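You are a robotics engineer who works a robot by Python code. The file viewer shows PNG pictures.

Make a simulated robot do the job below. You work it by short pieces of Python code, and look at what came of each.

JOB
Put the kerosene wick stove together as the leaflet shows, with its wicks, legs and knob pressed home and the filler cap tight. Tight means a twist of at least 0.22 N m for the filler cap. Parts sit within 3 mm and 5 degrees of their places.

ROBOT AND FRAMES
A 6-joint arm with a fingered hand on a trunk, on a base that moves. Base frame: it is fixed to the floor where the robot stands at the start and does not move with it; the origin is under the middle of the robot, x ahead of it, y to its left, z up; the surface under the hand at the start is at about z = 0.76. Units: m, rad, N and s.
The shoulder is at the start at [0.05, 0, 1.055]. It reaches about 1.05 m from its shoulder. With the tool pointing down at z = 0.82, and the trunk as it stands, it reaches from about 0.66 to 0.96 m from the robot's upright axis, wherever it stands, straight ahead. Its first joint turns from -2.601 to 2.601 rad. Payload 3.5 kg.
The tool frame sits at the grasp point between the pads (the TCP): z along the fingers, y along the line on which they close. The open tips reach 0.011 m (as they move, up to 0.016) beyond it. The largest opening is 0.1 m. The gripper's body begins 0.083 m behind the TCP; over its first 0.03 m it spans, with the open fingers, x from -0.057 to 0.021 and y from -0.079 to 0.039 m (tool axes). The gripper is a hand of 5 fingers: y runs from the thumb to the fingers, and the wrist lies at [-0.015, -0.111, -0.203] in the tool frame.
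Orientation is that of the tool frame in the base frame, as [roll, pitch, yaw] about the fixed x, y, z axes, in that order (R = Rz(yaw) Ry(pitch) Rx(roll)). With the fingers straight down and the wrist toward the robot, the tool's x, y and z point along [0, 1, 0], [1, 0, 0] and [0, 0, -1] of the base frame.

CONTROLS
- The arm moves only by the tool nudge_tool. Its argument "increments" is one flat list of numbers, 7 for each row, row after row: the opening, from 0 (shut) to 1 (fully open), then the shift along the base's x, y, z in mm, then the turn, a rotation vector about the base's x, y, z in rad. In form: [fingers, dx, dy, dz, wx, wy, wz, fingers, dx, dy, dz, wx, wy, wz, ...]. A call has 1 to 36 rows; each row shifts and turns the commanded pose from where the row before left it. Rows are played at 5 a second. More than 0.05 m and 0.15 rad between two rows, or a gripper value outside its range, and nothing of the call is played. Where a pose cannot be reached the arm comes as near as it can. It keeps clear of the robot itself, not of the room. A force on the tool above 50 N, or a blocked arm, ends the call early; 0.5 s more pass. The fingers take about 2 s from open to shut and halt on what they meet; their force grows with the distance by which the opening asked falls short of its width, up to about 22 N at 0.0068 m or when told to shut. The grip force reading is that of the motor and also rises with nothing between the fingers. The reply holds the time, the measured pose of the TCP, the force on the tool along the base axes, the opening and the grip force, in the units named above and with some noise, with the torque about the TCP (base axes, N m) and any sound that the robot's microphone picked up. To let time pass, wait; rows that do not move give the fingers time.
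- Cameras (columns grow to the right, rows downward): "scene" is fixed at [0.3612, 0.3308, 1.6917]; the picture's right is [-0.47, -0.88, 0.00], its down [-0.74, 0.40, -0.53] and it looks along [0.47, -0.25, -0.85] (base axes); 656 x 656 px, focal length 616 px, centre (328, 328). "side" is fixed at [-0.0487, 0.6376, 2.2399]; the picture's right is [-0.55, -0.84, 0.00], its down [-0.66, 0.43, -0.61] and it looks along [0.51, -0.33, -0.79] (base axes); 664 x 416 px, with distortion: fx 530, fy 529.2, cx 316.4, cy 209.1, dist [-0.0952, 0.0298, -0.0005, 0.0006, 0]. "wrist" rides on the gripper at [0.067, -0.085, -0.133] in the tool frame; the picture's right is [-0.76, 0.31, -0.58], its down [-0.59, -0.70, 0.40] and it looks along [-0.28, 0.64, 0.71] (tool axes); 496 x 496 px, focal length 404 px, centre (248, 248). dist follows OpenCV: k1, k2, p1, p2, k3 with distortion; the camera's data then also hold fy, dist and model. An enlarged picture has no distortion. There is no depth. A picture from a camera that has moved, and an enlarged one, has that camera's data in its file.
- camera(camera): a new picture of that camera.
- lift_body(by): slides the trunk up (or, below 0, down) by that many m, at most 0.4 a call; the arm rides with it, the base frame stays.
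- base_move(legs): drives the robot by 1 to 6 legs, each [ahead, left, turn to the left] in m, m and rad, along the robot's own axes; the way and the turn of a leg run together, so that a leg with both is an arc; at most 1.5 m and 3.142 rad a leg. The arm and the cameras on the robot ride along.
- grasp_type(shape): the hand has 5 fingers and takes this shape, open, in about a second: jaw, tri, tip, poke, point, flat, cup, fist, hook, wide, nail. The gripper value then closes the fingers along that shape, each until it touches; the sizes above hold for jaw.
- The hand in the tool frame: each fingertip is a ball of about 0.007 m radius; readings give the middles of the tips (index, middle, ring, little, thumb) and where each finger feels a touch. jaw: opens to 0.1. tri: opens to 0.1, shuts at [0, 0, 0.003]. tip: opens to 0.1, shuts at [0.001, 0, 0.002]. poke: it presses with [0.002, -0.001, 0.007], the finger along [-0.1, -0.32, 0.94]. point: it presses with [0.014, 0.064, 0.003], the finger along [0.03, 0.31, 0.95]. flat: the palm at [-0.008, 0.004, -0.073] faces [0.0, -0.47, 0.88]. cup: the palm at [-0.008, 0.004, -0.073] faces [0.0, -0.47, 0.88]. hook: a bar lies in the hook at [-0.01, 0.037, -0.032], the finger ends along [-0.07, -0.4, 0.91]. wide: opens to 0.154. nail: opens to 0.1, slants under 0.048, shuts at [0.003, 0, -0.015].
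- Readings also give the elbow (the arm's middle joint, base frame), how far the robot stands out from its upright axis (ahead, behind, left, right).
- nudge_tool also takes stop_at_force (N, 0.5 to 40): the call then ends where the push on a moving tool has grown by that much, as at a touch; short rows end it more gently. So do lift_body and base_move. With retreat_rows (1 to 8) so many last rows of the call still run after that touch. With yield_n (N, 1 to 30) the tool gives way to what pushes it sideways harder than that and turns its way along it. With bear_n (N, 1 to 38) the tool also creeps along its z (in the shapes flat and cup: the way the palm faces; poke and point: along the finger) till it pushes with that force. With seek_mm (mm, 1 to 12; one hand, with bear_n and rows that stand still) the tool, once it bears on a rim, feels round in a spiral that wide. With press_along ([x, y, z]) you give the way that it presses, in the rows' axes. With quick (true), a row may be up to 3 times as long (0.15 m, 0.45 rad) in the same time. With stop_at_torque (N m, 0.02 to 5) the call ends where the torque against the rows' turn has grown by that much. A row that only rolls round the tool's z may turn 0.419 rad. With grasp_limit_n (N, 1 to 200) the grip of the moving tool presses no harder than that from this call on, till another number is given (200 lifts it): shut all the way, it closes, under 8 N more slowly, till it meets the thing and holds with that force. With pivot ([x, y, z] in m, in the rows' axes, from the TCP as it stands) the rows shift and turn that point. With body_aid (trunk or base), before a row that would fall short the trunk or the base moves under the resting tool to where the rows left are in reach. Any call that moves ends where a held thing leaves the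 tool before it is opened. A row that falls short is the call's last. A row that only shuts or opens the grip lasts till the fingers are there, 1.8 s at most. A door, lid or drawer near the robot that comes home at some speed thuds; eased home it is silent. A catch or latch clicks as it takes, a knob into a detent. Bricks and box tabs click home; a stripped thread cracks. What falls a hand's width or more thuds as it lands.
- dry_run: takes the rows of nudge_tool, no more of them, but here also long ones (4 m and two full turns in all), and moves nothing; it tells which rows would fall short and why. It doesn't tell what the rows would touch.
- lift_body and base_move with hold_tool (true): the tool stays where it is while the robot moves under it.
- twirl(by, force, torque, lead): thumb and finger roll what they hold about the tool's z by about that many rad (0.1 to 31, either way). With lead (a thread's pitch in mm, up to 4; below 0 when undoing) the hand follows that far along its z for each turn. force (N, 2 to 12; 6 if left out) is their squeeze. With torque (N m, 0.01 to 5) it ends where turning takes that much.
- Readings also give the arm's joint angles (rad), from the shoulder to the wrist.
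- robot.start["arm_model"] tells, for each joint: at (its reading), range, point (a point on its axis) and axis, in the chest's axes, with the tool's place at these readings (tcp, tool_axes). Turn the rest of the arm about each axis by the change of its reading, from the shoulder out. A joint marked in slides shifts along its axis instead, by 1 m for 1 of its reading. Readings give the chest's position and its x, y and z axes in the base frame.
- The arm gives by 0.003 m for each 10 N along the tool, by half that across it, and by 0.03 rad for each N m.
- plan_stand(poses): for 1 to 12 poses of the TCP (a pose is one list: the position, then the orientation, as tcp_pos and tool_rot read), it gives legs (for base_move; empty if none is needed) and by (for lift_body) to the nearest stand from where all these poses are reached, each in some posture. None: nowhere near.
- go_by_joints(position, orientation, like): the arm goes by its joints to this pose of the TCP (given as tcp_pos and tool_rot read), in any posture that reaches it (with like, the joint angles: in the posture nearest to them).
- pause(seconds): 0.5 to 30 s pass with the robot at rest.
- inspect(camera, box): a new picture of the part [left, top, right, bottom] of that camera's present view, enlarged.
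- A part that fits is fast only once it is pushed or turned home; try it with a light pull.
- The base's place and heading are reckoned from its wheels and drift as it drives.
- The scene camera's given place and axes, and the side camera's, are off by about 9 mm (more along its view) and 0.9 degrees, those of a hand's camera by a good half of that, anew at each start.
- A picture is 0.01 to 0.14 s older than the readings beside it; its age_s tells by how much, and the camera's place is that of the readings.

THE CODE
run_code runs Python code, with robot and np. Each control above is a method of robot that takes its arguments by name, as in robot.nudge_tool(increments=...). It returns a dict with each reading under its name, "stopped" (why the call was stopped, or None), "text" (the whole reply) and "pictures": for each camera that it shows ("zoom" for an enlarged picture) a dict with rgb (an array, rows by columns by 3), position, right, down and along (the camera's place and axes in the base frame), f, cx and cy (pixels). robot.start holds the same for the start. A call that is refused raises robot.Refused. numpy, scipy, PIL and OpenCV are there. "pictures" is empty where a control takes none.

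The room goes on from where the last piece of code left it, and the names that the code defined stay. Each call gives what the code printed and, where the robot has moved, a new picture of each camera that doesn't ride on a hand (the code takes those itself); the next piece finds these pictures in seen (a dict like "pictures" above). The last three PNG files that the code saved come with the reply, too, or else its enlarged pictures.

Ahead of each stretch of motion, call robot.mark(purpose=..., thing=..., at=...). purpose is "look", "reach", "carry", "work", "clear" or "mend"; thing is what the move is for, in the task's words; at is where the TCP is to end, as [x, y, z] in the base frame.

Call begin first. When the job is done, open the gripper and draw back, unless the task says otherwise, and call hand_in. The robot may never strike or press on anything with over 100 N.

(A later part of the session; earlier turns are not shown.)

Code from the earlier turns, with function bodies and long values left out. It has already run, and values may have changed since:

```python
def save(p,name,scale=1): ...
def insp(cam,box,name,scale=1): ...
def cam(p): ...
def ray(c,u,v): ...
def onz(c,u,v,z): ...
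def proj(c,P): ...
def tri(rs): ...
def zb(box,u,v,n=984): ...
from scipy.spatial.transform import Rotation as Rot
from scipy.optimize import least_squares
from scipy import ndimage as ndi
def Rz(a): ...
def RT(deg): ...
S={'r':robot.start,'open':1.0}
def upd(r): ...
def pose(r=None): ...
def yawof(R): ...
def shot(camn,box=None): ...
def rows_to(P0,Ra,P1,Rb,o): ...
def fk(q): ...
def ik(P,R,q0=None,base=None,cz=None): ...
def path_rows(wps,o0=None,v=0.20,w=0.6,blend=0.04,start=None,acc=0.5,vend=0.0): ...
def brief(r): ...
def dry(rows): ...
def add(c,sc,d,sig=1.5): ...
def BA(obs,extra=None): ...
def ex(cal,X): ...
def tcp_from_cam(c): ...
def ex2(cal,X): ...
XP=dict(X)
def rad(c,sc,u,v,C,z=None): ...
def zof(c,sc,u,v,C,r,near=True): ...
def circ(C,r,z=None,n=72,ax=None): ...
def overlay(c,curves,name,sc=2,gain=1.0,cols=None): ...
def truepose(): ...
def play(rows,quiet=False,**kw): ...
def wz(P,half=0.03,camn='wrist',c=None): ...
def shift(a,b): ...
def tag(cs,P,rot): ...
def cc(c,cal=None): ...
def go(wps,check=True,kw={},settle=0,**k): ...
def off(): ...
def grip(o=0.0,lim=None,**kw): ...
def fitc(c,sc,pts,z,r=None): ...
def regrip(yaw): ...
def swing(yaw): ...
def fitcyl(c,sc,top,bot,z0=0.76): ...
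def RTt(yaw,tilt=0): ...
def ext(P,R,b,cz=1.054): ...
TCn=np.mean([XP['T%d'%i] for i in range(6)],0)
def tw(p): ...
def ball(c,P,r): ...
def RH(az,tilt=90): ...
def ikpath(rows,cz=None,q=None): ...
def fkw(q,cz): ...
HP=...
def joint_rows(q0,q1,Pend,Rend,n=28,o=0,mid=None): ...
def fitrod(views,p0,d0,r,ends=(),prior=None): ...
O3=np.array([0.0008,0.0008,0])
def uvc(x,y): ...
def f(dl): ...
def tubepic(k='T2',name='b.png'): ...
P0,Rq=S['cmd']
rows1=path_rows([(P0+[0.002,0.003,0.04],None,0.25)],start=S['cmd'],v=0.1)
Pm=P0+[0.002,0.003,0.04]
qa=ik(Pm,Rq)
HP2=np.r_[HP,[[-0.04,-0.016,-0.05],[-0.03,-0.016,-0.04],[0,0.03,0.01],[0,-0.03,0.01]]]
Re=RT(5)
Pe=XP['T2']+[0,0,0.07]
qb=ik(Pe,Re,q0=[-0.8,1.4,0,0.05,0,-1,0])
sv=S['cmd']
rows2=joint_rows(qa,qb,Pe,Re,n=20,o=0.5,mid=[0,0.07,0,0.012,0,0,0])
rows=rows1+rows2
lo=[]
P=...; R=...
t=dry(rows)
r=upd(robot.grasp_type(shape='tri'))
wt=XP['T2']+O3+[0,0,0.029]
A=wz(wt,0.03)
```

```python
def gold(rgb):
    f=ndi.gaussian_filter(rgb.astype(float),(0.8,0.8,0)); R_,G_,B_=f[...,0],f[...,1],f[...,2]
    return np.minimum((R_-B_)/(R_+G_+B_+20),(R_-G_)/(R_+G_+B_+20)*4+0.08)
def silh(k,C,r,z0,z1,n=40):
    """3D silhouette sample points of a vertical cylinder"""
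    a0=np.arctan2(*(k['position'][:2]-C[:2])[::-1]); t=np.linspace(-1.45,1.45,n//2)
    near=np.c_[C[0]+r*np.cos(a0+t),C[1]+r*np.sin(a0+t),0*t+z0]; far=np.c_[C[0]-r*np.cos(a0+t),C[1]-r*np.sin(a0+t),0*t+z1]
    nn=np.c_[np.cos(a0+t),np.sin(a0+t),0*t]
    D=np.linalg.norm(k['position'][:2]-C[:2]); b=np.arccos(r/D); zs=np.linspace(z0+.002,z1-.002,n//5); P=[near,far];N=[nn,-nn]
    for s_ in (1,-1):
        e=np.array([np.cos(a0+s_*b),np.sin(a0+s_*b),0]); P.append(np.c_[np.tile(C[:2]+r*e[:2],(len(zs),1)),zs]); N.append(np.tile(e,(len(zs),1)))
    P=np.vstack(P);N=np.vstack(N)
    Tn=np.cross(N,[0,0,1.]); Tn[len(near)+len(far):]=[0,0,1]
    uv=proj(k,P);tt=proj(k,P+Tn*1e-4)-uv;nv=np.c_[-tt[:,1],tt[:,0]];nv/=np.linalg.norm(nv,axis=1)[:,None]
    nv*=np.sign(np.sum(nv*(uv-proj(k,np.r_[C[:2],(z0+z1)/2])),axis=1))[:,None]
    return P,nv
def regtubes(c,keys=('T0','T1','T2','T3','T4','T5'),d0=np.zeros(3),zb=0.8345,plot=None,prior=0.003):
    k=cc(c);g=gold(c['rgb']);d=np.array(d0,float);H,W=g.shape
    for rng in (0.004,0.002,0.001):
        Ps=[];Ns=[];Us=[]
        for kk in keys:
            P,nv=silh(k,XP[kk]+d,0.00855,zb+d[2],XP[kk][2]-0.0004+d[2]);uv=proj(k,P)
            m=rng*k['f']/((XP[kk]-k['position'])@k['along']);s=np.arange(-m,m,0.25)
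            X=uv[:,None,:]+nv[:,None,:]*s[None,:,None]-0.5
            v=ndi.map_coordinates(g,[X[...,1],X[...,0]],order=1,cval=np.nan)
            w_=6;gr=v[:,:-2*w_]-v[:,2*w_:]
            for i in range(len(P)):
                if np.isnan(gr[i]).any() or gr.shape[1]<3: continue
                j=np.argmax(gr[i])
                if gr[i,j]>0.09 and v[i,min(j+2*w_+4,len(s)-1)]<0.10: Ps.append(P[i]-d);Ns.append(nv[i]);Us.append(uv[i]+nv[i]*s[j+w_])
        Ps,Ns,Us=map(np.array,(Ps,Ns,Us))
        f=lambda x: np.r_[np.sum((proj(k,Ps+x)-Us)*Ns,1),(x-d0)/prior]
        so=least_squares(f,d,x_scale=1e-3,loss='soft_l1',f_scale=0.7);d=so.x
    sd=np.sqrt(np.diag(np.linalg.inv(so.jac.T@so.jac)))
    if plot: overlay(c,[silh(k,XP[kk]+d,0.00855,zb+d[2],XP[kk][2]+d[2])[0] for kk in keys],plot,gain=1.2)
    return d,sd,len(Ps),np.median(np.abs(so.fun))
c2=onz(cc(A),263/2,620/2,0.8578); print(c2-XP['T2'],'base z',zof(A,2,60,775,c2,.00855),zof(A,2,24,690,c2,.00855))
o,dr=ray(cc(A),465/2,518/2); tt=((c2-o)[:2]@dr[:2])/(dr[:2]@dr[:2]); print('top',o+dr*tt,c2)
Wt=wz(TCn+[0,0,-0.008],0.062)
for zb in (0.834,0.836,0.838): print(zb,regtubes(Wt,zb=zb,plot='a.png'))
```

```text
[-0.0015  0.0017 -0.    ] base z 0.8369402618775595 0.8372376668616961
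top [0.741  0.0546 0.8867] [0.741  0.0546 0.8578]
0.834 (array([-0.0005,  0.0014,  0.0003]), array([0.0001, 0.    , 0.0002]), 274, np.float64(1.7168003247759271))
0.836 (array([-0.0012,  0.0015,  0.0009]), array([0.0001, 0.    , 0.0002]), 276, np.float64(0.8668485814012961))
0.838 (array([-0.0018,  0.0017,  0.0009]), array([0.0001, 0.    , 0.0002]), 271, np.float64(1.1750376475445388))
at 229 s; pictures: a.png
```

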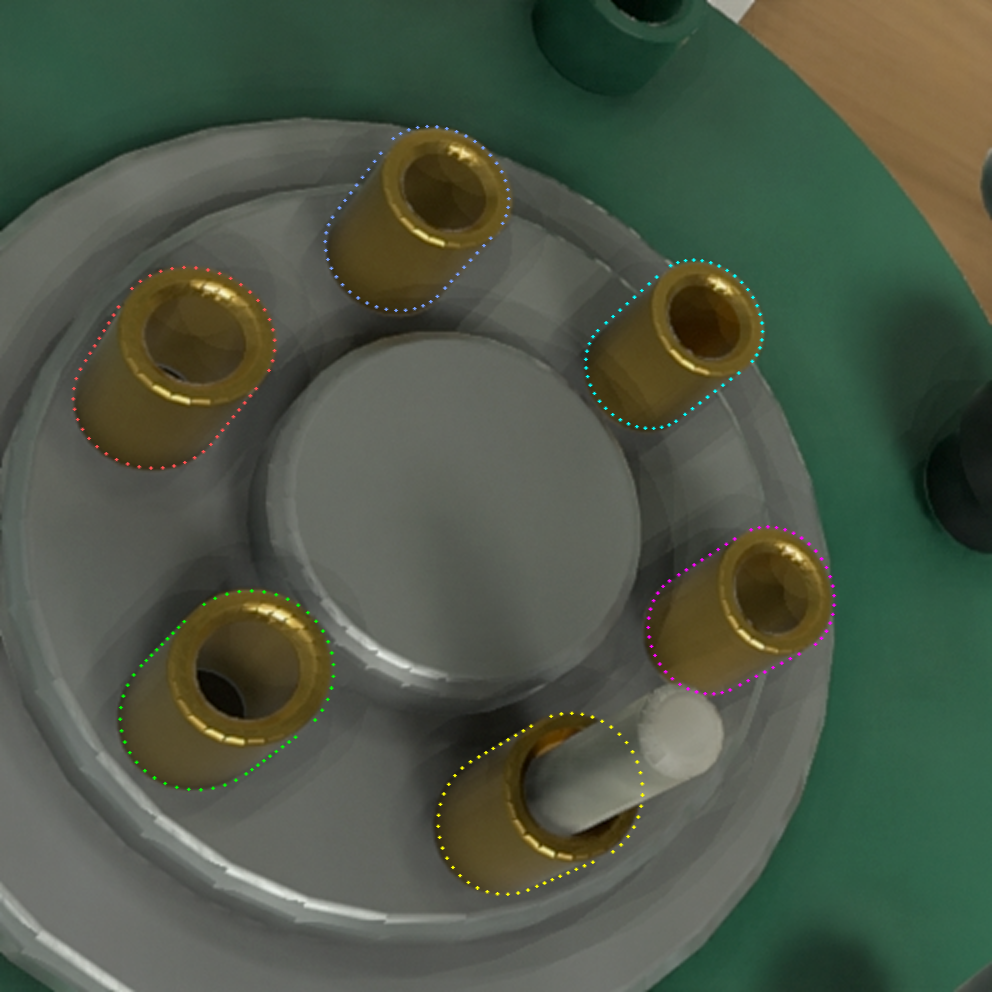

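```python
DT=np.array([-0.0015,0.0016,0.0009])
wt=XP['T2']+DT+[0,0,0.029]; Rp=S['cmd'][1]
T=wt+[0,0,-0.0075]-Rp@[0,0.003,0.0035]
robot.mark(purpose='work',thing='first wick',at=[float(x) for x in T])
r=go([(T+off()+[0,0,0.025],None,0.35),(T+off(),None,0.26)],v=0.05,o0=0.6,settle=2)
Pt,Rt=S['true']; print('wick in tool',Rt.T@(wt-Pt),r['fingertips'])
r=play([[0,0,0,0,0,0,0]]*4,grasp_limit_n=8); print(r['fingertips'])
Pt,Rt=S['true']; print('wick in tool',Rt.T@(wt-Pt))
A=wz(wt-[0,0,.01],0.03); overlay(A,[circ(wt,.005)],'a.png',gain=1.3)
```

```text
t 231.8 P [0.74   0.0557 0.8829] yaw 4.8 tilt [ 0.03 -0.32] F [0.1, 0.3, -0.3] T [0.02, -0.05, -0.04] gap 0.0261 g 0.1 stop None
   | mean force: [-0.04, -0.07, -0.07]
   | joints allow a turn about the tool's z of: [2.094, -3.491]
   true [0.7386 0.0549 0.8826] err mm [ 0.6 -0.8 -0.5] rot [ 0.19 -0.24] yaw 4.82
wick in tool [-0.0006  0.0024 -0.0051] [[0.0082, 0.0158, 0.0032], [-0.009, 0.0154, 0.0032], [-0.0227, -0.0174, -0.0444], [-0.0318, -0.0167, -0.0543], [0.0011, -0.0169, 0.0018]]
t 233.9 P [0.7398 0.0557 0.8828] yaw 4.9 tilt [ 0.03 -0.32] F [-0.8, 0.8, -0.8] T [0.05, -0.01, -0.02] gap 0.0006 g 6.2 stop None
   | mean force: [-0.21, -0.04, 0.17]
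   | touch: [[0.0034, 0.0057, 0.0027], [-0.0052, 0.0048, 0.0035], -, -, [-0.0011, -0.003, 0.0023]]
   | joints allow a turn about the tool's z of: [2.094, -3.491]
   true [0.7384 0.0549 0.8825] err mm [ 0.5 -0.8 -0.6] rot [ 0.19 -0.23] yaw 4.83
[[0.0092, 0.0059, 0.0022], [-0.0078, 0.0087, 0.0044], [-0.0227, -0.0185, -0.0482], [-0.0315, -0.018, -0.0575], [-0.0001, -0.0081, 0.0029]]
wick in tool [-0.0006  0.0025 -0.0053]
at 234 s; pictures: scene, side, a.png
```

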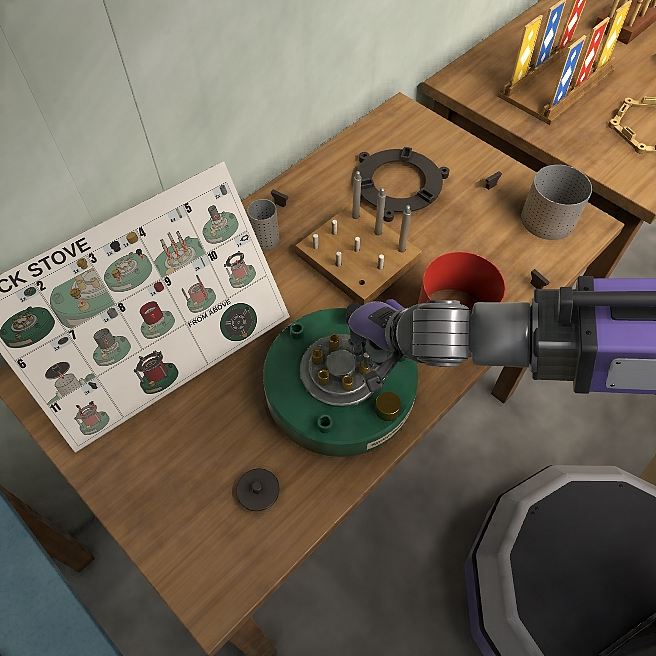

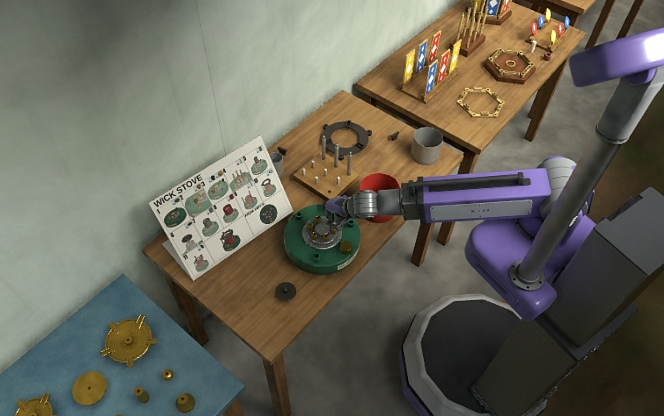

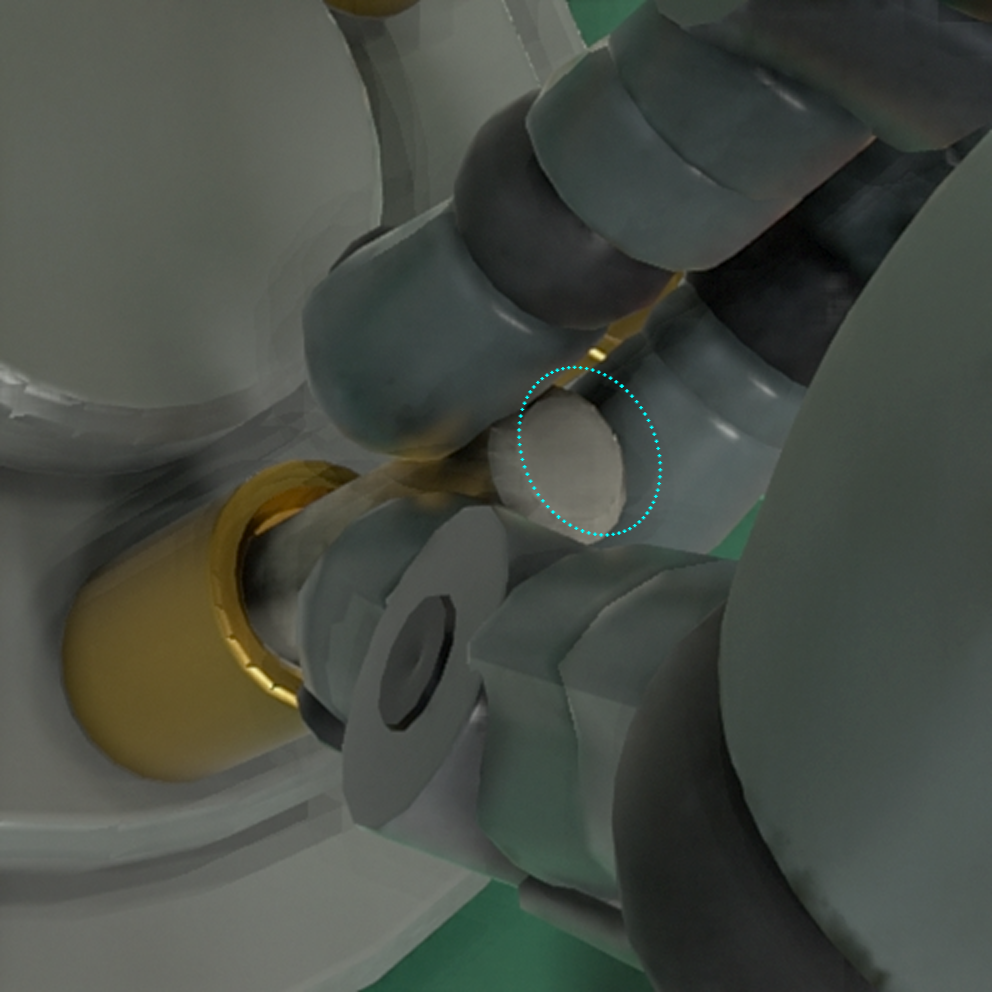

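```python
z0=S['true'][0][2]
r=play([[0,0,0,-1.5,0,0,0]]*4,stop_at_force=7); print(r['fingertips'][0],r['fingertips'][4])
r=play([[0,0,0,1.2,0,0,0]]*3+[[0]*7],stop_at_force=4); print(r['fingertips'][0],r['fingertips'][4])
A=wz(wt-[0,0,.01],0.03); overlay(A,[circ(wt,.005),circ(XP['T2']+DT,.0085)],'a.png',gain=1.3)
```

```text
t 235.5 P [0.7384 0.0567 0.8823] yaw 4.9 tilt [-0.03 -0.32] F [-2.0, -0.3, 1.5] T [-0.02, 0.02, 0.01] gap 0.0001 g 7.7 stop stopped in row 4: the force on the tool changed by as much as was asked; the commanded pose now lies on the row's line, as far along as the tool got
   | touch: [[0.002, 0.0038, 0.0019], [-0.0057, 0.0046, 0.0035], -, -, [-0.0011, -0.0022, 0.0024]]
   | joints allow a turn about the tool's z of: [2.094, -3.491]
   | stopped in row 4: the force on the tool changed by as much as was asked; the commanded pose now lies on the row's line, as far along as the tool got
   true [0.7401 0.0554 0.8813] err mm [0. 0. 0.] rot [ 0.12 -0.34] yaw 4.83
[0.0083, 0.0051, 0.0018] [-0.0001, -0.0081, 0.0029]
t 236.9 P [0.7376 0.056  0.8825] yaw 4.9 tilt [ 0.03 -0.32] F [-2.3, -0.2, 0.3] T [-0.01, 0.02, 0.0] gap 0.0 g 8.1 stop stopped in row 4: the force on the tool changed by as much as was asked; the commanded pose now lies on the row's line, as far along as the tool got
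   | touch: [[0.0032, 0.0046, 0.0024], [-0.0048, 0.005, 0.0039], -, -, [-0.0013, -0.0021, 0.0024]]
   | joints allow a turn about the tool's z of: [2.094, -3.491]
   | stopped in row 4: the force on the tool changed by as much as was asked; the commanded pose now lies on the row's line, as far along as the tool got
   true [0.7388 0.0543 0.8829] err mm [0. 0. 0.] rot [ 0.05 -0.28] yaw 4.96
[0.009, 0.0052, 0.0022] [-0.0001, -0.0081, 0.0029]
at 237 s; pictures: scene, side, a.png
```

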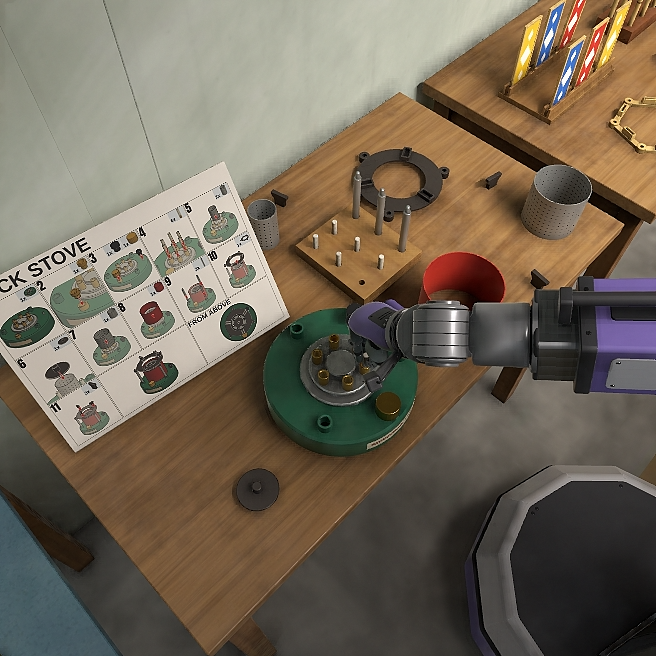

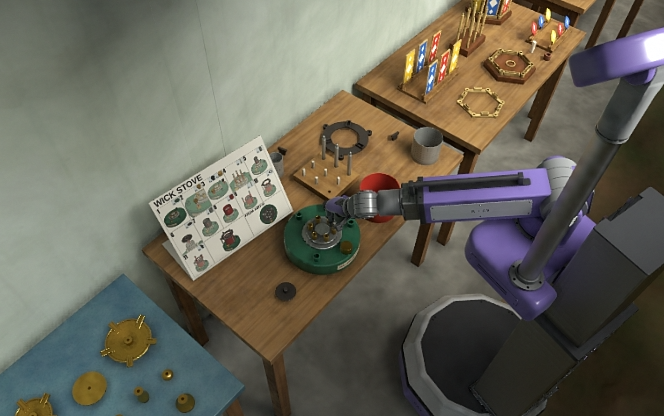

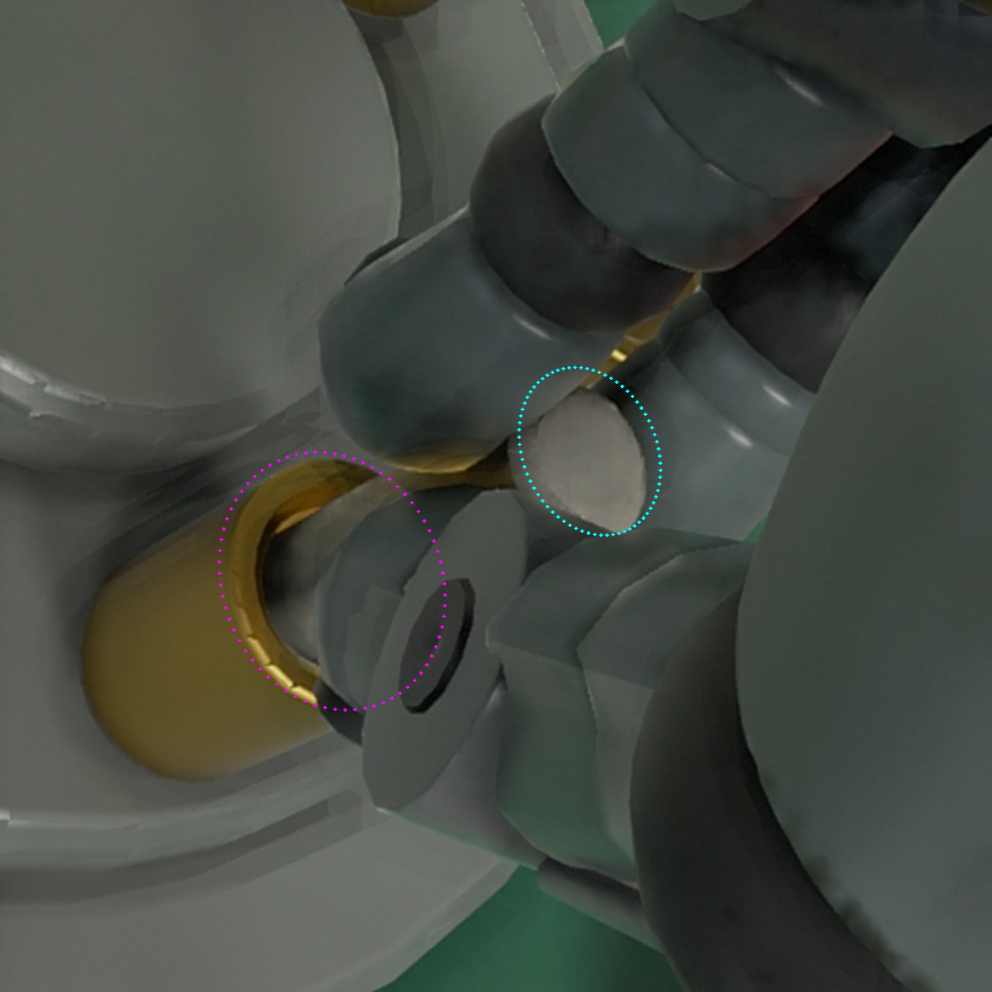

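```python
CAGE=np.array([-0.0003,0.0035,0.003])
def whitefit(c,C,z=None,r=0.005,ht=0.03):
    """fit xy of a white standing wick from its silhouette (top end and sides)"""
    k=cc(c);f_=ndi.gaussian_filter(c['rgb'].astype(float),(0.8,0.8,0));g=f_[...,2]/(f_[...,0]+10)
    C=np.array(C,float)
    for rng in (0.004,0.002,0.001):
        P,nv=silh(k,C,r-0.0001,C[2]-ht,C[2]-0.0012);P,nv=P[20:],nv[20:];uv=proj(k,P)
        m=rng*k['f']/((C-k['position'])@k['along']);s=np.arange(-m,m,0.25)
        X=uv[:,None,:]+nv[:,None,:]*s[None,:,None]-0.5
        v=ndi.map_coordinates(g,[X[...,1],X[...,0]],order=1,mode='nearest');w_=6;gr=v[:,:-2*w_]-v[:,2*w_:]
        j=gr.argmax(1);ok=gr.max(1)>0.12;U=uv+nv*s[j+w_][:,None]
        so=least_squares(lambda x: np.sum((proj(k,P[ok]+[x[0],x[1],0])-U[ok])*nv[ok],1),[0,0],x_scale=1e-3,loss='soft_l1',f_scale=1.0);C[:2]+=so.x
    return C,int(ok.sum()),float(np.median(np.abs(so.fun)))
def release(o=0.22):
    r=play([[o,0,0,0,0,0,0]],quiet=True); S['cmd']=S['true']; return r
def to_wick(k,yaw,name,via=()):
    w=XP[k]+DW; R=RT(yaw); T=w+[0,0,-0.0075]-R@CAGE
    robot.mark(purpose='reach',thing=name,at=[float(x) for x in T])
    P0=S['cmd'][0]
    r=go([(np.r_[P0[:2],0.925],None,0.24),*via,(np.r_[T[:2],0.915],R,0.26),(T+[0,0,0.024],R,0.26)],v=0.2,settle=2,blend=0.035)
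    A=wz(w+[0,0,-0.008],0.03); wn,n,e=whitefit(A,w); print('wick',wn,(wn-w)*1000,n,e)
    overlay(A,[circ(wn,.005,z=wn[2]-.0012,n=30),circ(wn,.005,z=.7835,n=30)],'a.png',sc=1.5,gain=1.2); S['wn']=wn; S['R']=R
DW=np.array([0.0005,0.001,0.0005])
P0=S['true'][0]
robot.mark(purpose='clear',thing='first wick',at=[float(P0[0]),float(P0[1]),0.925])
release(); to_wick('w10',10,'second wick')
```

```text
t 241.5 P [ 0.9761 -0.0356  0.8359] yaw 9.9 tilt [ 0.07 -0.08] F [0.4, 0.0, -0.4] T [-0.03, -0.02, 0.06] gap 0.0254 g 0.0 stop None
   | mean force: [0.01, 0.04, 0.03]
   | joints allow a turn about the tool's z of: [1.92, -2.269]
   true [ 0.9748 -0.038   0.8366] err mm [-2.4 -0.8  0.1] rot [0.01 0.11] yaw 9.91
wick [ 0.9805 -0.0374  0.817 ] [-0.2105 -0.5297  0.    ] 36 0.7032699973896379
at 242 s; pictures: scene, side, a.png
```

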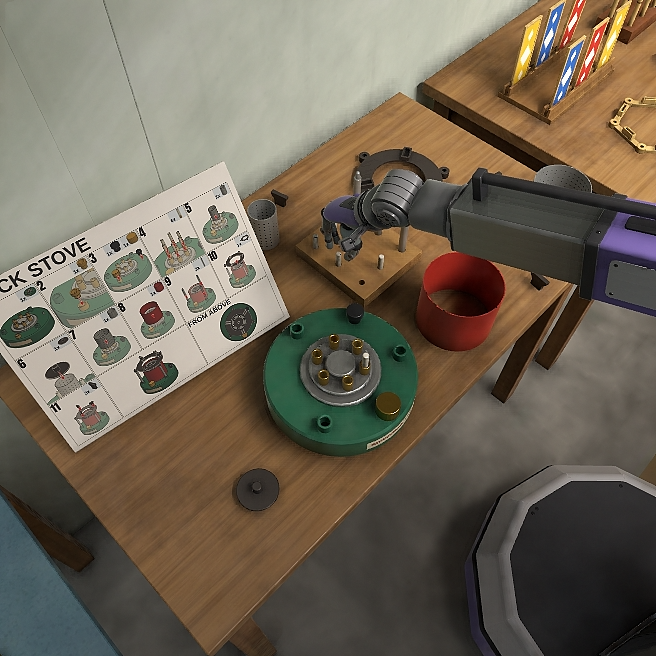

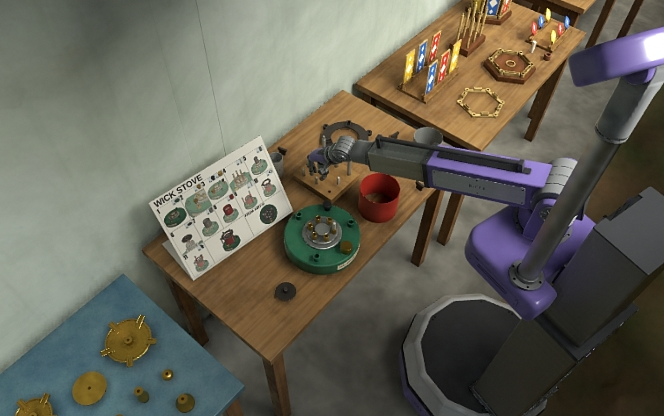

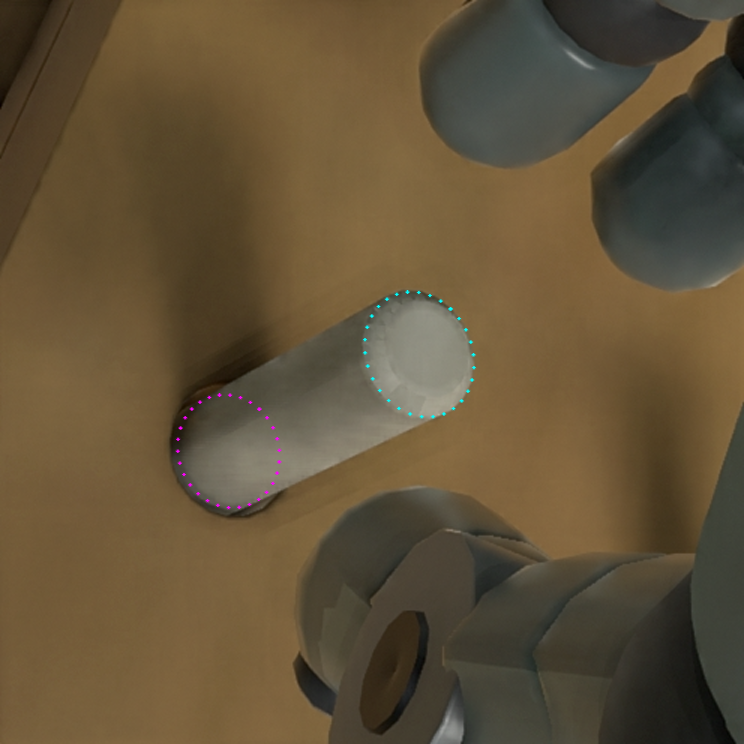

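```python
def take_wick():
    wn,R=S['wn'],S['R']; T=wn+[0,0,-0.0075]-R@CAGE
    go([(T+off(),R,0.24)],v=0.06)
    r=play([[0,0,0,0,0,0,0]]*3,grasp_limit_n=8); print(r['fingertips'][0],r['fingertips'][1],r['fingertips'][4])
    Pt,Rt=S['true']; print('wick in tool',Rt.T@(wn-Pt))
    A=wz(wn+[0,0,-0.014],0.03); overlay(A,[circ(wn,.004,n=30),circ(wn,.005,z=.7825,n=30)],'a.png',sc=1.5,gain=1.3)
take_wick()
```

```text
t 242.5 P [ 0.98   -0.0352  0.8119] yaw 9.9 tilt [-0.04 -0.1 ] F [0.1, 0.0, -0.2] T [-0.01, 0.0, 0.0] gap 0.024 g 0.1 stop None
   | joints allow a turn about the tool's z of: [1.92, -2.094]
   true [ 0.981  -0.0365  0.8116] err mm [ 1.7  0.5 -0.9] rot [-0.02  0.  ] yaw 9.83
t 244.4 P [ 0.9795 -0.0354  0.812 ] yaw 9.9 tilt [ 0.07 -0.08] F [-1.5, -0.7, 0.1] T [0.0, -0.02, -0.02] gap 0.0041 g 5.4 stop None
   | mean force: [-0.6, -0.12, 0.18]
   | touch: [[0.0044, 0.0065, 0.0018], [-0.0029, 0.002, 0.0026], -, -, [0.0023, -0.0023, 0.0023]]
   | joints allow a turn about the tool's z of: [1.92, -2.094]
   true [ 0.9805 -0.0358  0.8122] err mm [ 1.2  1.1 -0.3] rot [-0.02  0.02] yaw 9.79
[0.0089, 0.0123, 0.0032] [-0.0087, 0.0027, 0.0018] [-0.0001, -0.0077, 0.0021]
wick in tool [-0.0015 -0.0003 -0.0049]
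at 244 s; pictures: scene, side, a.png
```

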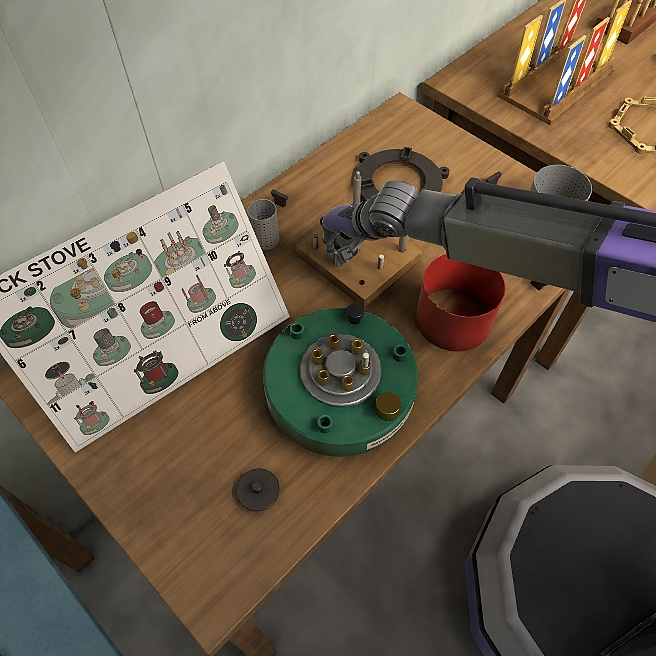

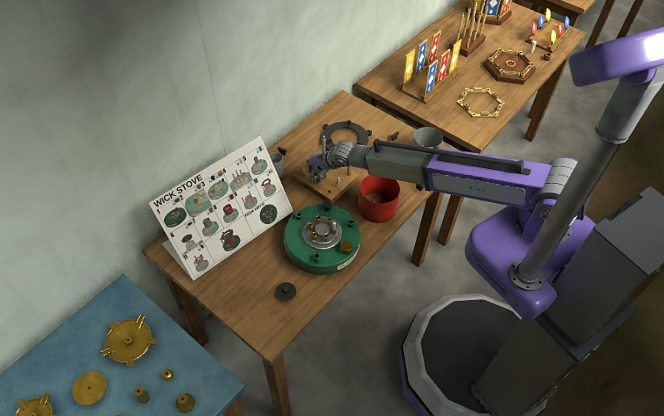

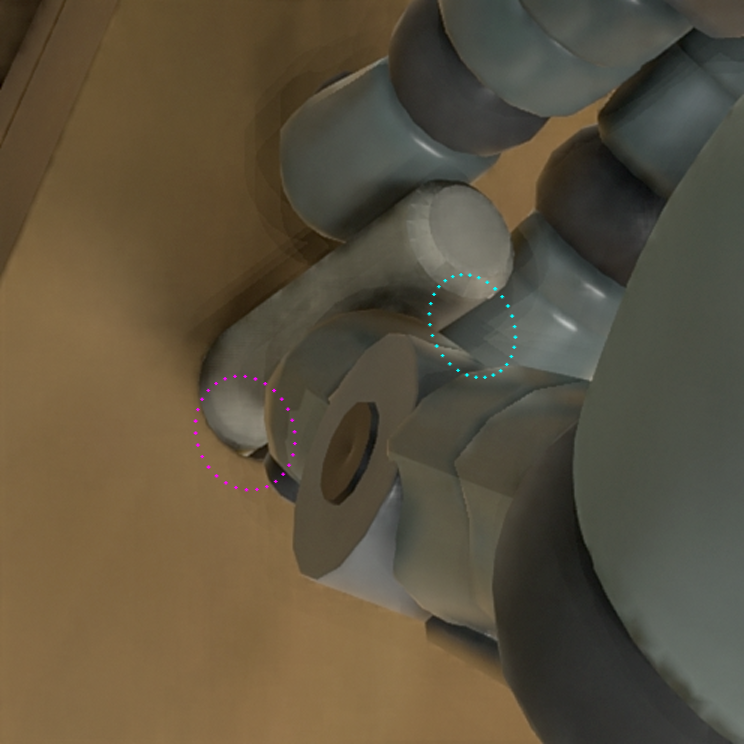

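```python
import inspect as _i
print(S['cmd'],S['true'],S['open'],S['wn'])
c=wz(np.array([0.9805,-0.0358,0.805]),0.04)
```

```text
(array([ 0.9793, -0.0369,  0.8125]), array([[-0.1736,  0.9848,  0.    ],
       [ 0.9848,  0.1736,  0.    ],
       [-0.    , -0.    , -1.    ]])) (array([ 0.9805, -0.0358,  0.8122]), array([[-0.1701,  0.9854, -0.0004],
       [ 0.9854,  0.1701, -0.0004],
       [-0.0003, -0.0004, -1.    ]])) 0.0 [ 0.9805 -0.0374  0.817 ]
at 244 s; pictures: 435_zoom.png
```

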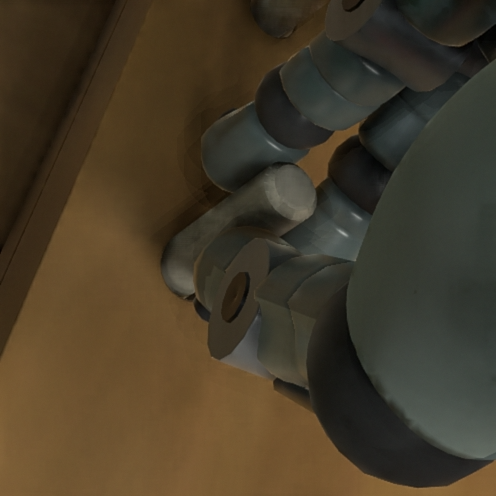

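```python
wn,R=S['wn'],S['R']; T=wn+[0,0,-0.0075]-R@CAGE; print(T)
robot.mark(purpose='mend',thing='second wick, grip it centred',at=[float(x) for x in T])
d=(T-S['true'][0])*1000; print(d)
play([[0.2,0,0,0,0,0,0],[0.2,d[0]/2,d[1]/2,d[2]/2,0,0,0],[0.2,d[0]/2,d[1]/2,d[2]/2,0,0,0],[0.2,0,0,0,0,0,0]])
r=S['r'];print(r['fingertips'])
A=wz(wn+[0,0,-0.012],0.03); w2,n,e=whitefit(A,wn); print(w2,n,e)
Pt,Rt=S['true'];print('wick in tool',Rt.T@(w2-Pt))
overlay(A,[circ(w2,.004,n=30),circ(wn,.005,z=.7825,n=30)],'a.png',sc=1.5,gain=1.5)
```

```text
[ 0.977  -0.0377  0.8125]
[-3.5467 -1.8707  0.3545]
t 246.2 P [ 0.9754 -0.0378  0.8126] yaw 9.9 tilt [ 0.07 -0.08] F [-0.1, 0.1, 0.0] T [0.03, 0.02, -0.01] gap 0.0205 g 0.1 stop None
   | joints allow a turn about the tool's z of: [1.92, -2.269]
   true [ 0.9743 -0.0392  0.8131] err mm [-1.5 -0.4  0.3] rot [-0.1  -0.06] yaw 9.85
[[0.0092, 0.0172, 0.0036], [-0.0099, 0.0153, 0.0029], [-0.0241, -0.017, -0.0406], [-0.0334, -0.0166, -0.0487], [0.0003, -0.0174, 0.0029]]
[ 0.9817 -0.0365  0.817 ] 28 1.5315712331432234
wick in tool [ 0.0014  0.0078 -0.0039]
at 246 s; pictures: scene, side, a.png
```

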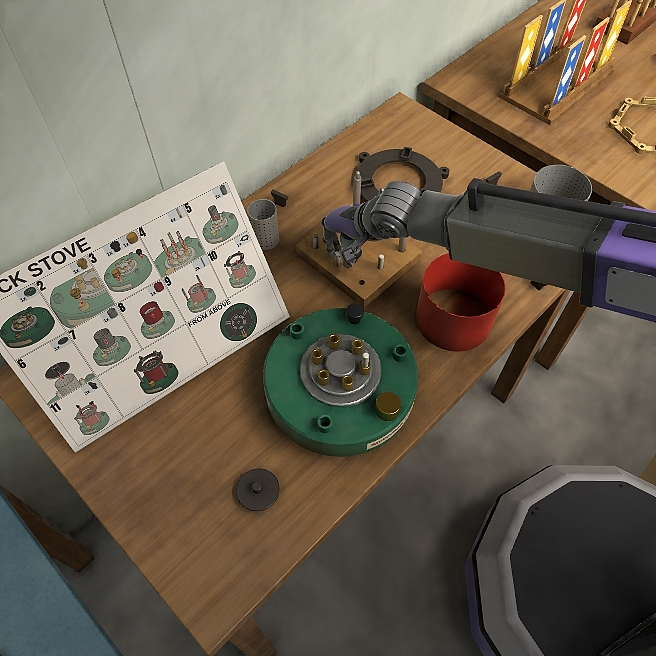

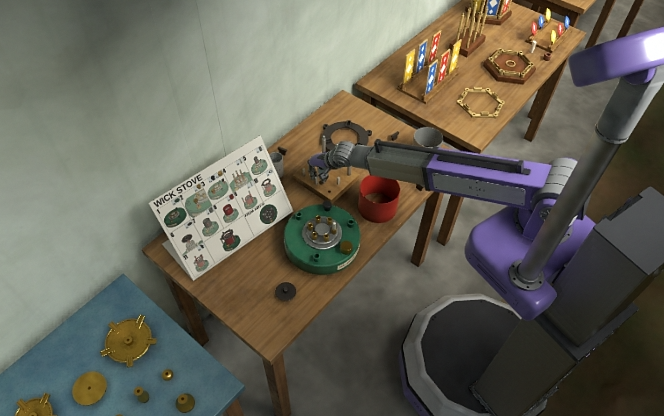

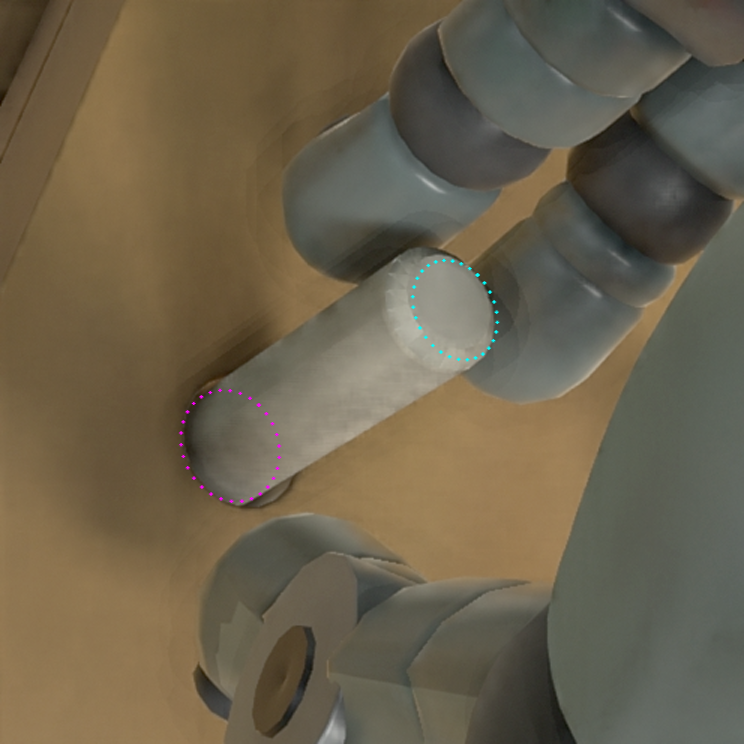

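```python
S['wn']=wn=w2-np.array([0.0004,0.0003,0])
play([[0.2,1.3,1.2,0,0,0,0],[0.2,0,0,0,0,0,0],[0.2,0,0,0,0,0,0]])
Pt,Rt=S['true'];print('wick in tool',Rt.T@(wn-Pt))
```

```text
t 246.9 P [ 0.9756 -0.037   0.8128] yaw 9.9 tilt [ 0.07 -0.08] F [-0.6, -0.7, 0.0] T [0.02, 0.0, -0.01] gap 0.0209 g 0.1 stop None
   | mean force: [0.03, -0.22, 0.54]
   | joints allow a turn about the tool's z of: [1.92, -2.269]
   true [ 0.9761 -0.037   0.8134] err mm [-1.   0.6  0.5] rot [-0.01 -0.09] yaw 9.81
wick in tool [-0.0007  0.0052 -0.0037]
at 247 s; pictures: scene, side
```

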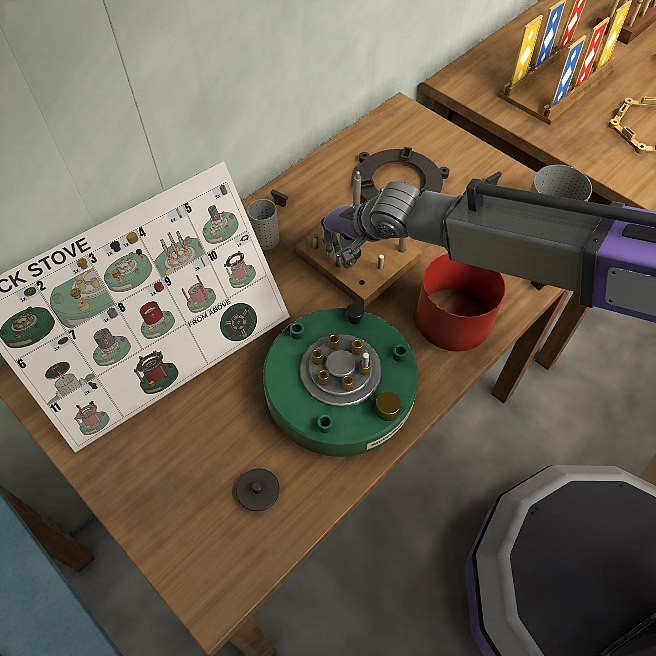

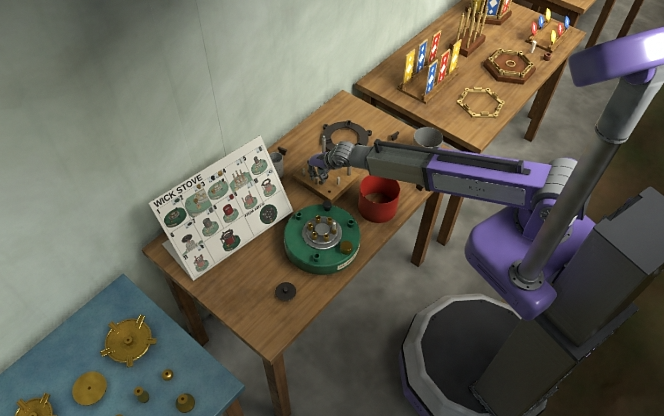

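```python
r=play([[0,0,0,0,0,0,0]]*3,grasp_limit_n=8); print(r['fingertips'][0],r['fingertips'][1],r['fingertips'][4])
Pt,Rt=S['true']; print('wick in tool',Rt.T@(wn-Pt))
A=wz(wn+[0,0,-0.014],0.03); overlay(A,[circ(wn,.004,n=30),circ(wn,.005,z=.7825,n=30)],'a.png',sc=1.5,gain=1.5)
```

```text
t 248.9 P [ 0.9756 -0.0369  0.8127] yaw 9.9 tilt [ 0.07 -0.08] F [-0.3, 0.3, -0.9] T [0.01, 0.0, -0.01] gap 0.002 g 6.1 stop None
   | mean force: [-0.08, 0.14, 0.2]
   | touch: [[0.0053, 0.009, 0.0028], [-0.0039, 0.003, 0.0017], -, -, [0.0004, 0.0007, 0.0029]]
   | joints allow a turn about the tool's z of: [1.92, -2.269]
   true [ 0.9761 -0.037   0.8134] err mm [-1.   0.6  0.5] rot [-0.01 -0.09] yaw 9.81
[0.0081, 0.0122, 0.0036] [-0.0083, 0.0038, 0.0033] [0.0002, -0.0066, 0.002]
wick in tool [-0.0008  0.0052 -0.0037]
at 249 s; pictures: scene, side, a.png
```

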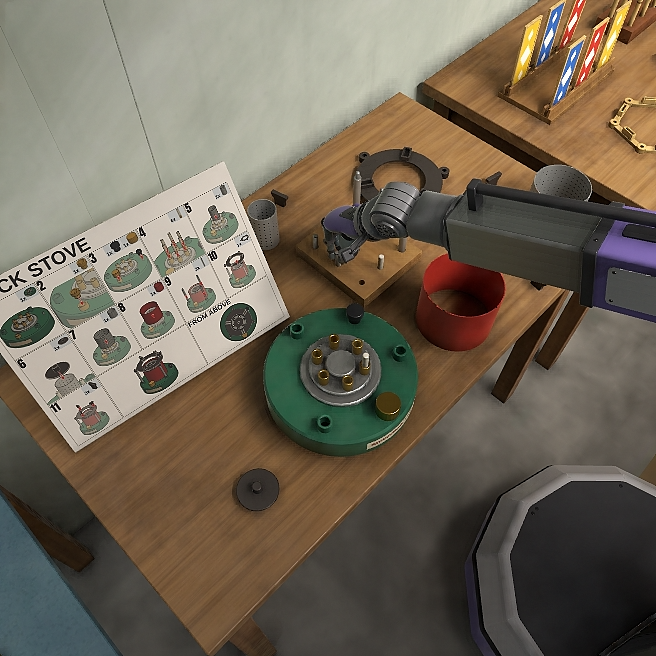

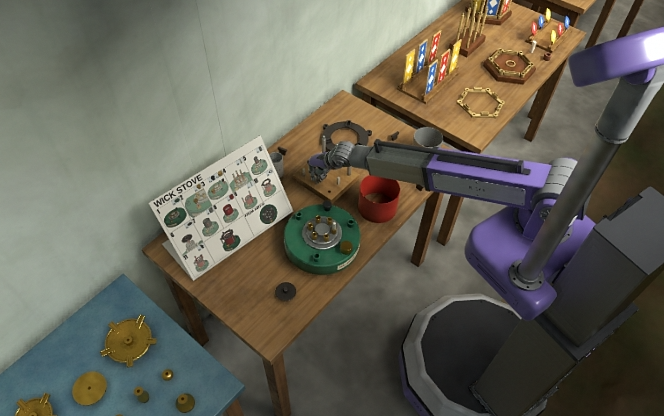

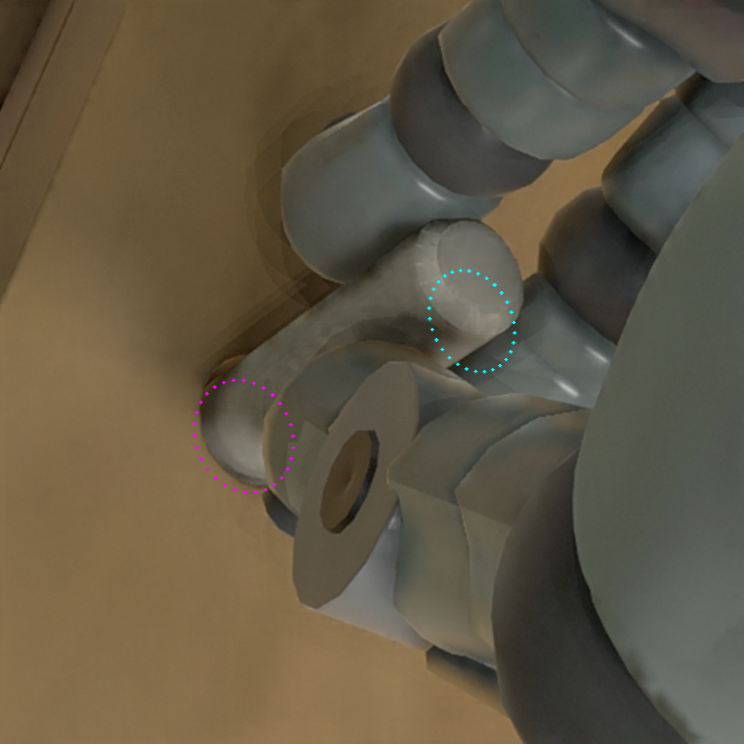

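```python
def to_tube(k,yaw,name,inh=(0.001,0.005,0.0463),zc=0.945,via=()):
    R=RT(yaw); B=XP[k]+DT+[0,0,0.010]; T=B-R@np.array(inh)
    robot.mark(purpose='carry',thing=name,at=[float(x) for x in T])
    P0=S['cmd'][0]
    go([(P0+[0,0,0.03],None,0)],v=0.07) if False else None
    r=go([(np.r_[P0[:2],zc],None,0),*via,(np.r_[T[:2],zc],R,0),(T,R,0)],v=0.16,settle=2,blend=0.025)
    print(r['fingertips'][0],r['fingertips'][1],r['fingertips'][4])
    S['R']=R
print(DT,XP['T3'])
```

```text
[-0.0015  0.0016  0.0009] [0.7317 0.0897 0.8578]
at 249 s; pictures: none, as the robot has not moved
```

```python
to_tube('T3',8,'second wick')
A=wz(XP['T3']+DT+[0,0,0.02],0.04); B=wz(XP['T3']+[0,0,0.02],0.04,'scene')
Rg=wz(TCn+[0,0,-0.008],0.062); print(regtubes(Rg,zb=0.837,d0=DT,plot='c.png'))
overlay(A,[circ(XP['T3']+DT,.0085,n=36)],'a.png',sc=2,gain=1.4); overlay(B,[circ(XP['T3'],.0085,n=36)],'b.png',sc=1.5,gain=1.4)
```

```text
t 252.6 P [0.7246 0.0907 0.9146] yaw 8.1 tilt [ 0.06 -0.03] F [-0.1, -0.2, 0.9] T [0.02, -0.03, -0.02] gap 0.0004 g 5.9 stop None
   | mean force: [-0.05, -0.02, -0.68]
   | touch: [[0.005, 0.0085, 0.0024], -, -, -, [0.0002, 0.0009, 0.0024]]
   | joints allow a turn about the tool's z of: [1.745, -3.142]
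   true [0.7247 0.0909 0.9154] err mm [-0.6  1.3  0.3] rot [-0.02 -0.09] yaw 8.08
[0.0091, 0.0119, 0.0039] [-0.0089, 0.0008, 0.0027] [0.0005, -0.0054, 0.0028]
(array([-0.0012,  0.0014,  0.0009]), array([0.0002, 0.0001, 0.0003]), 178, np.float64(0.8652112978639781))
at 253 s; pictures: scene, side, c.png, a.png, b.png
```

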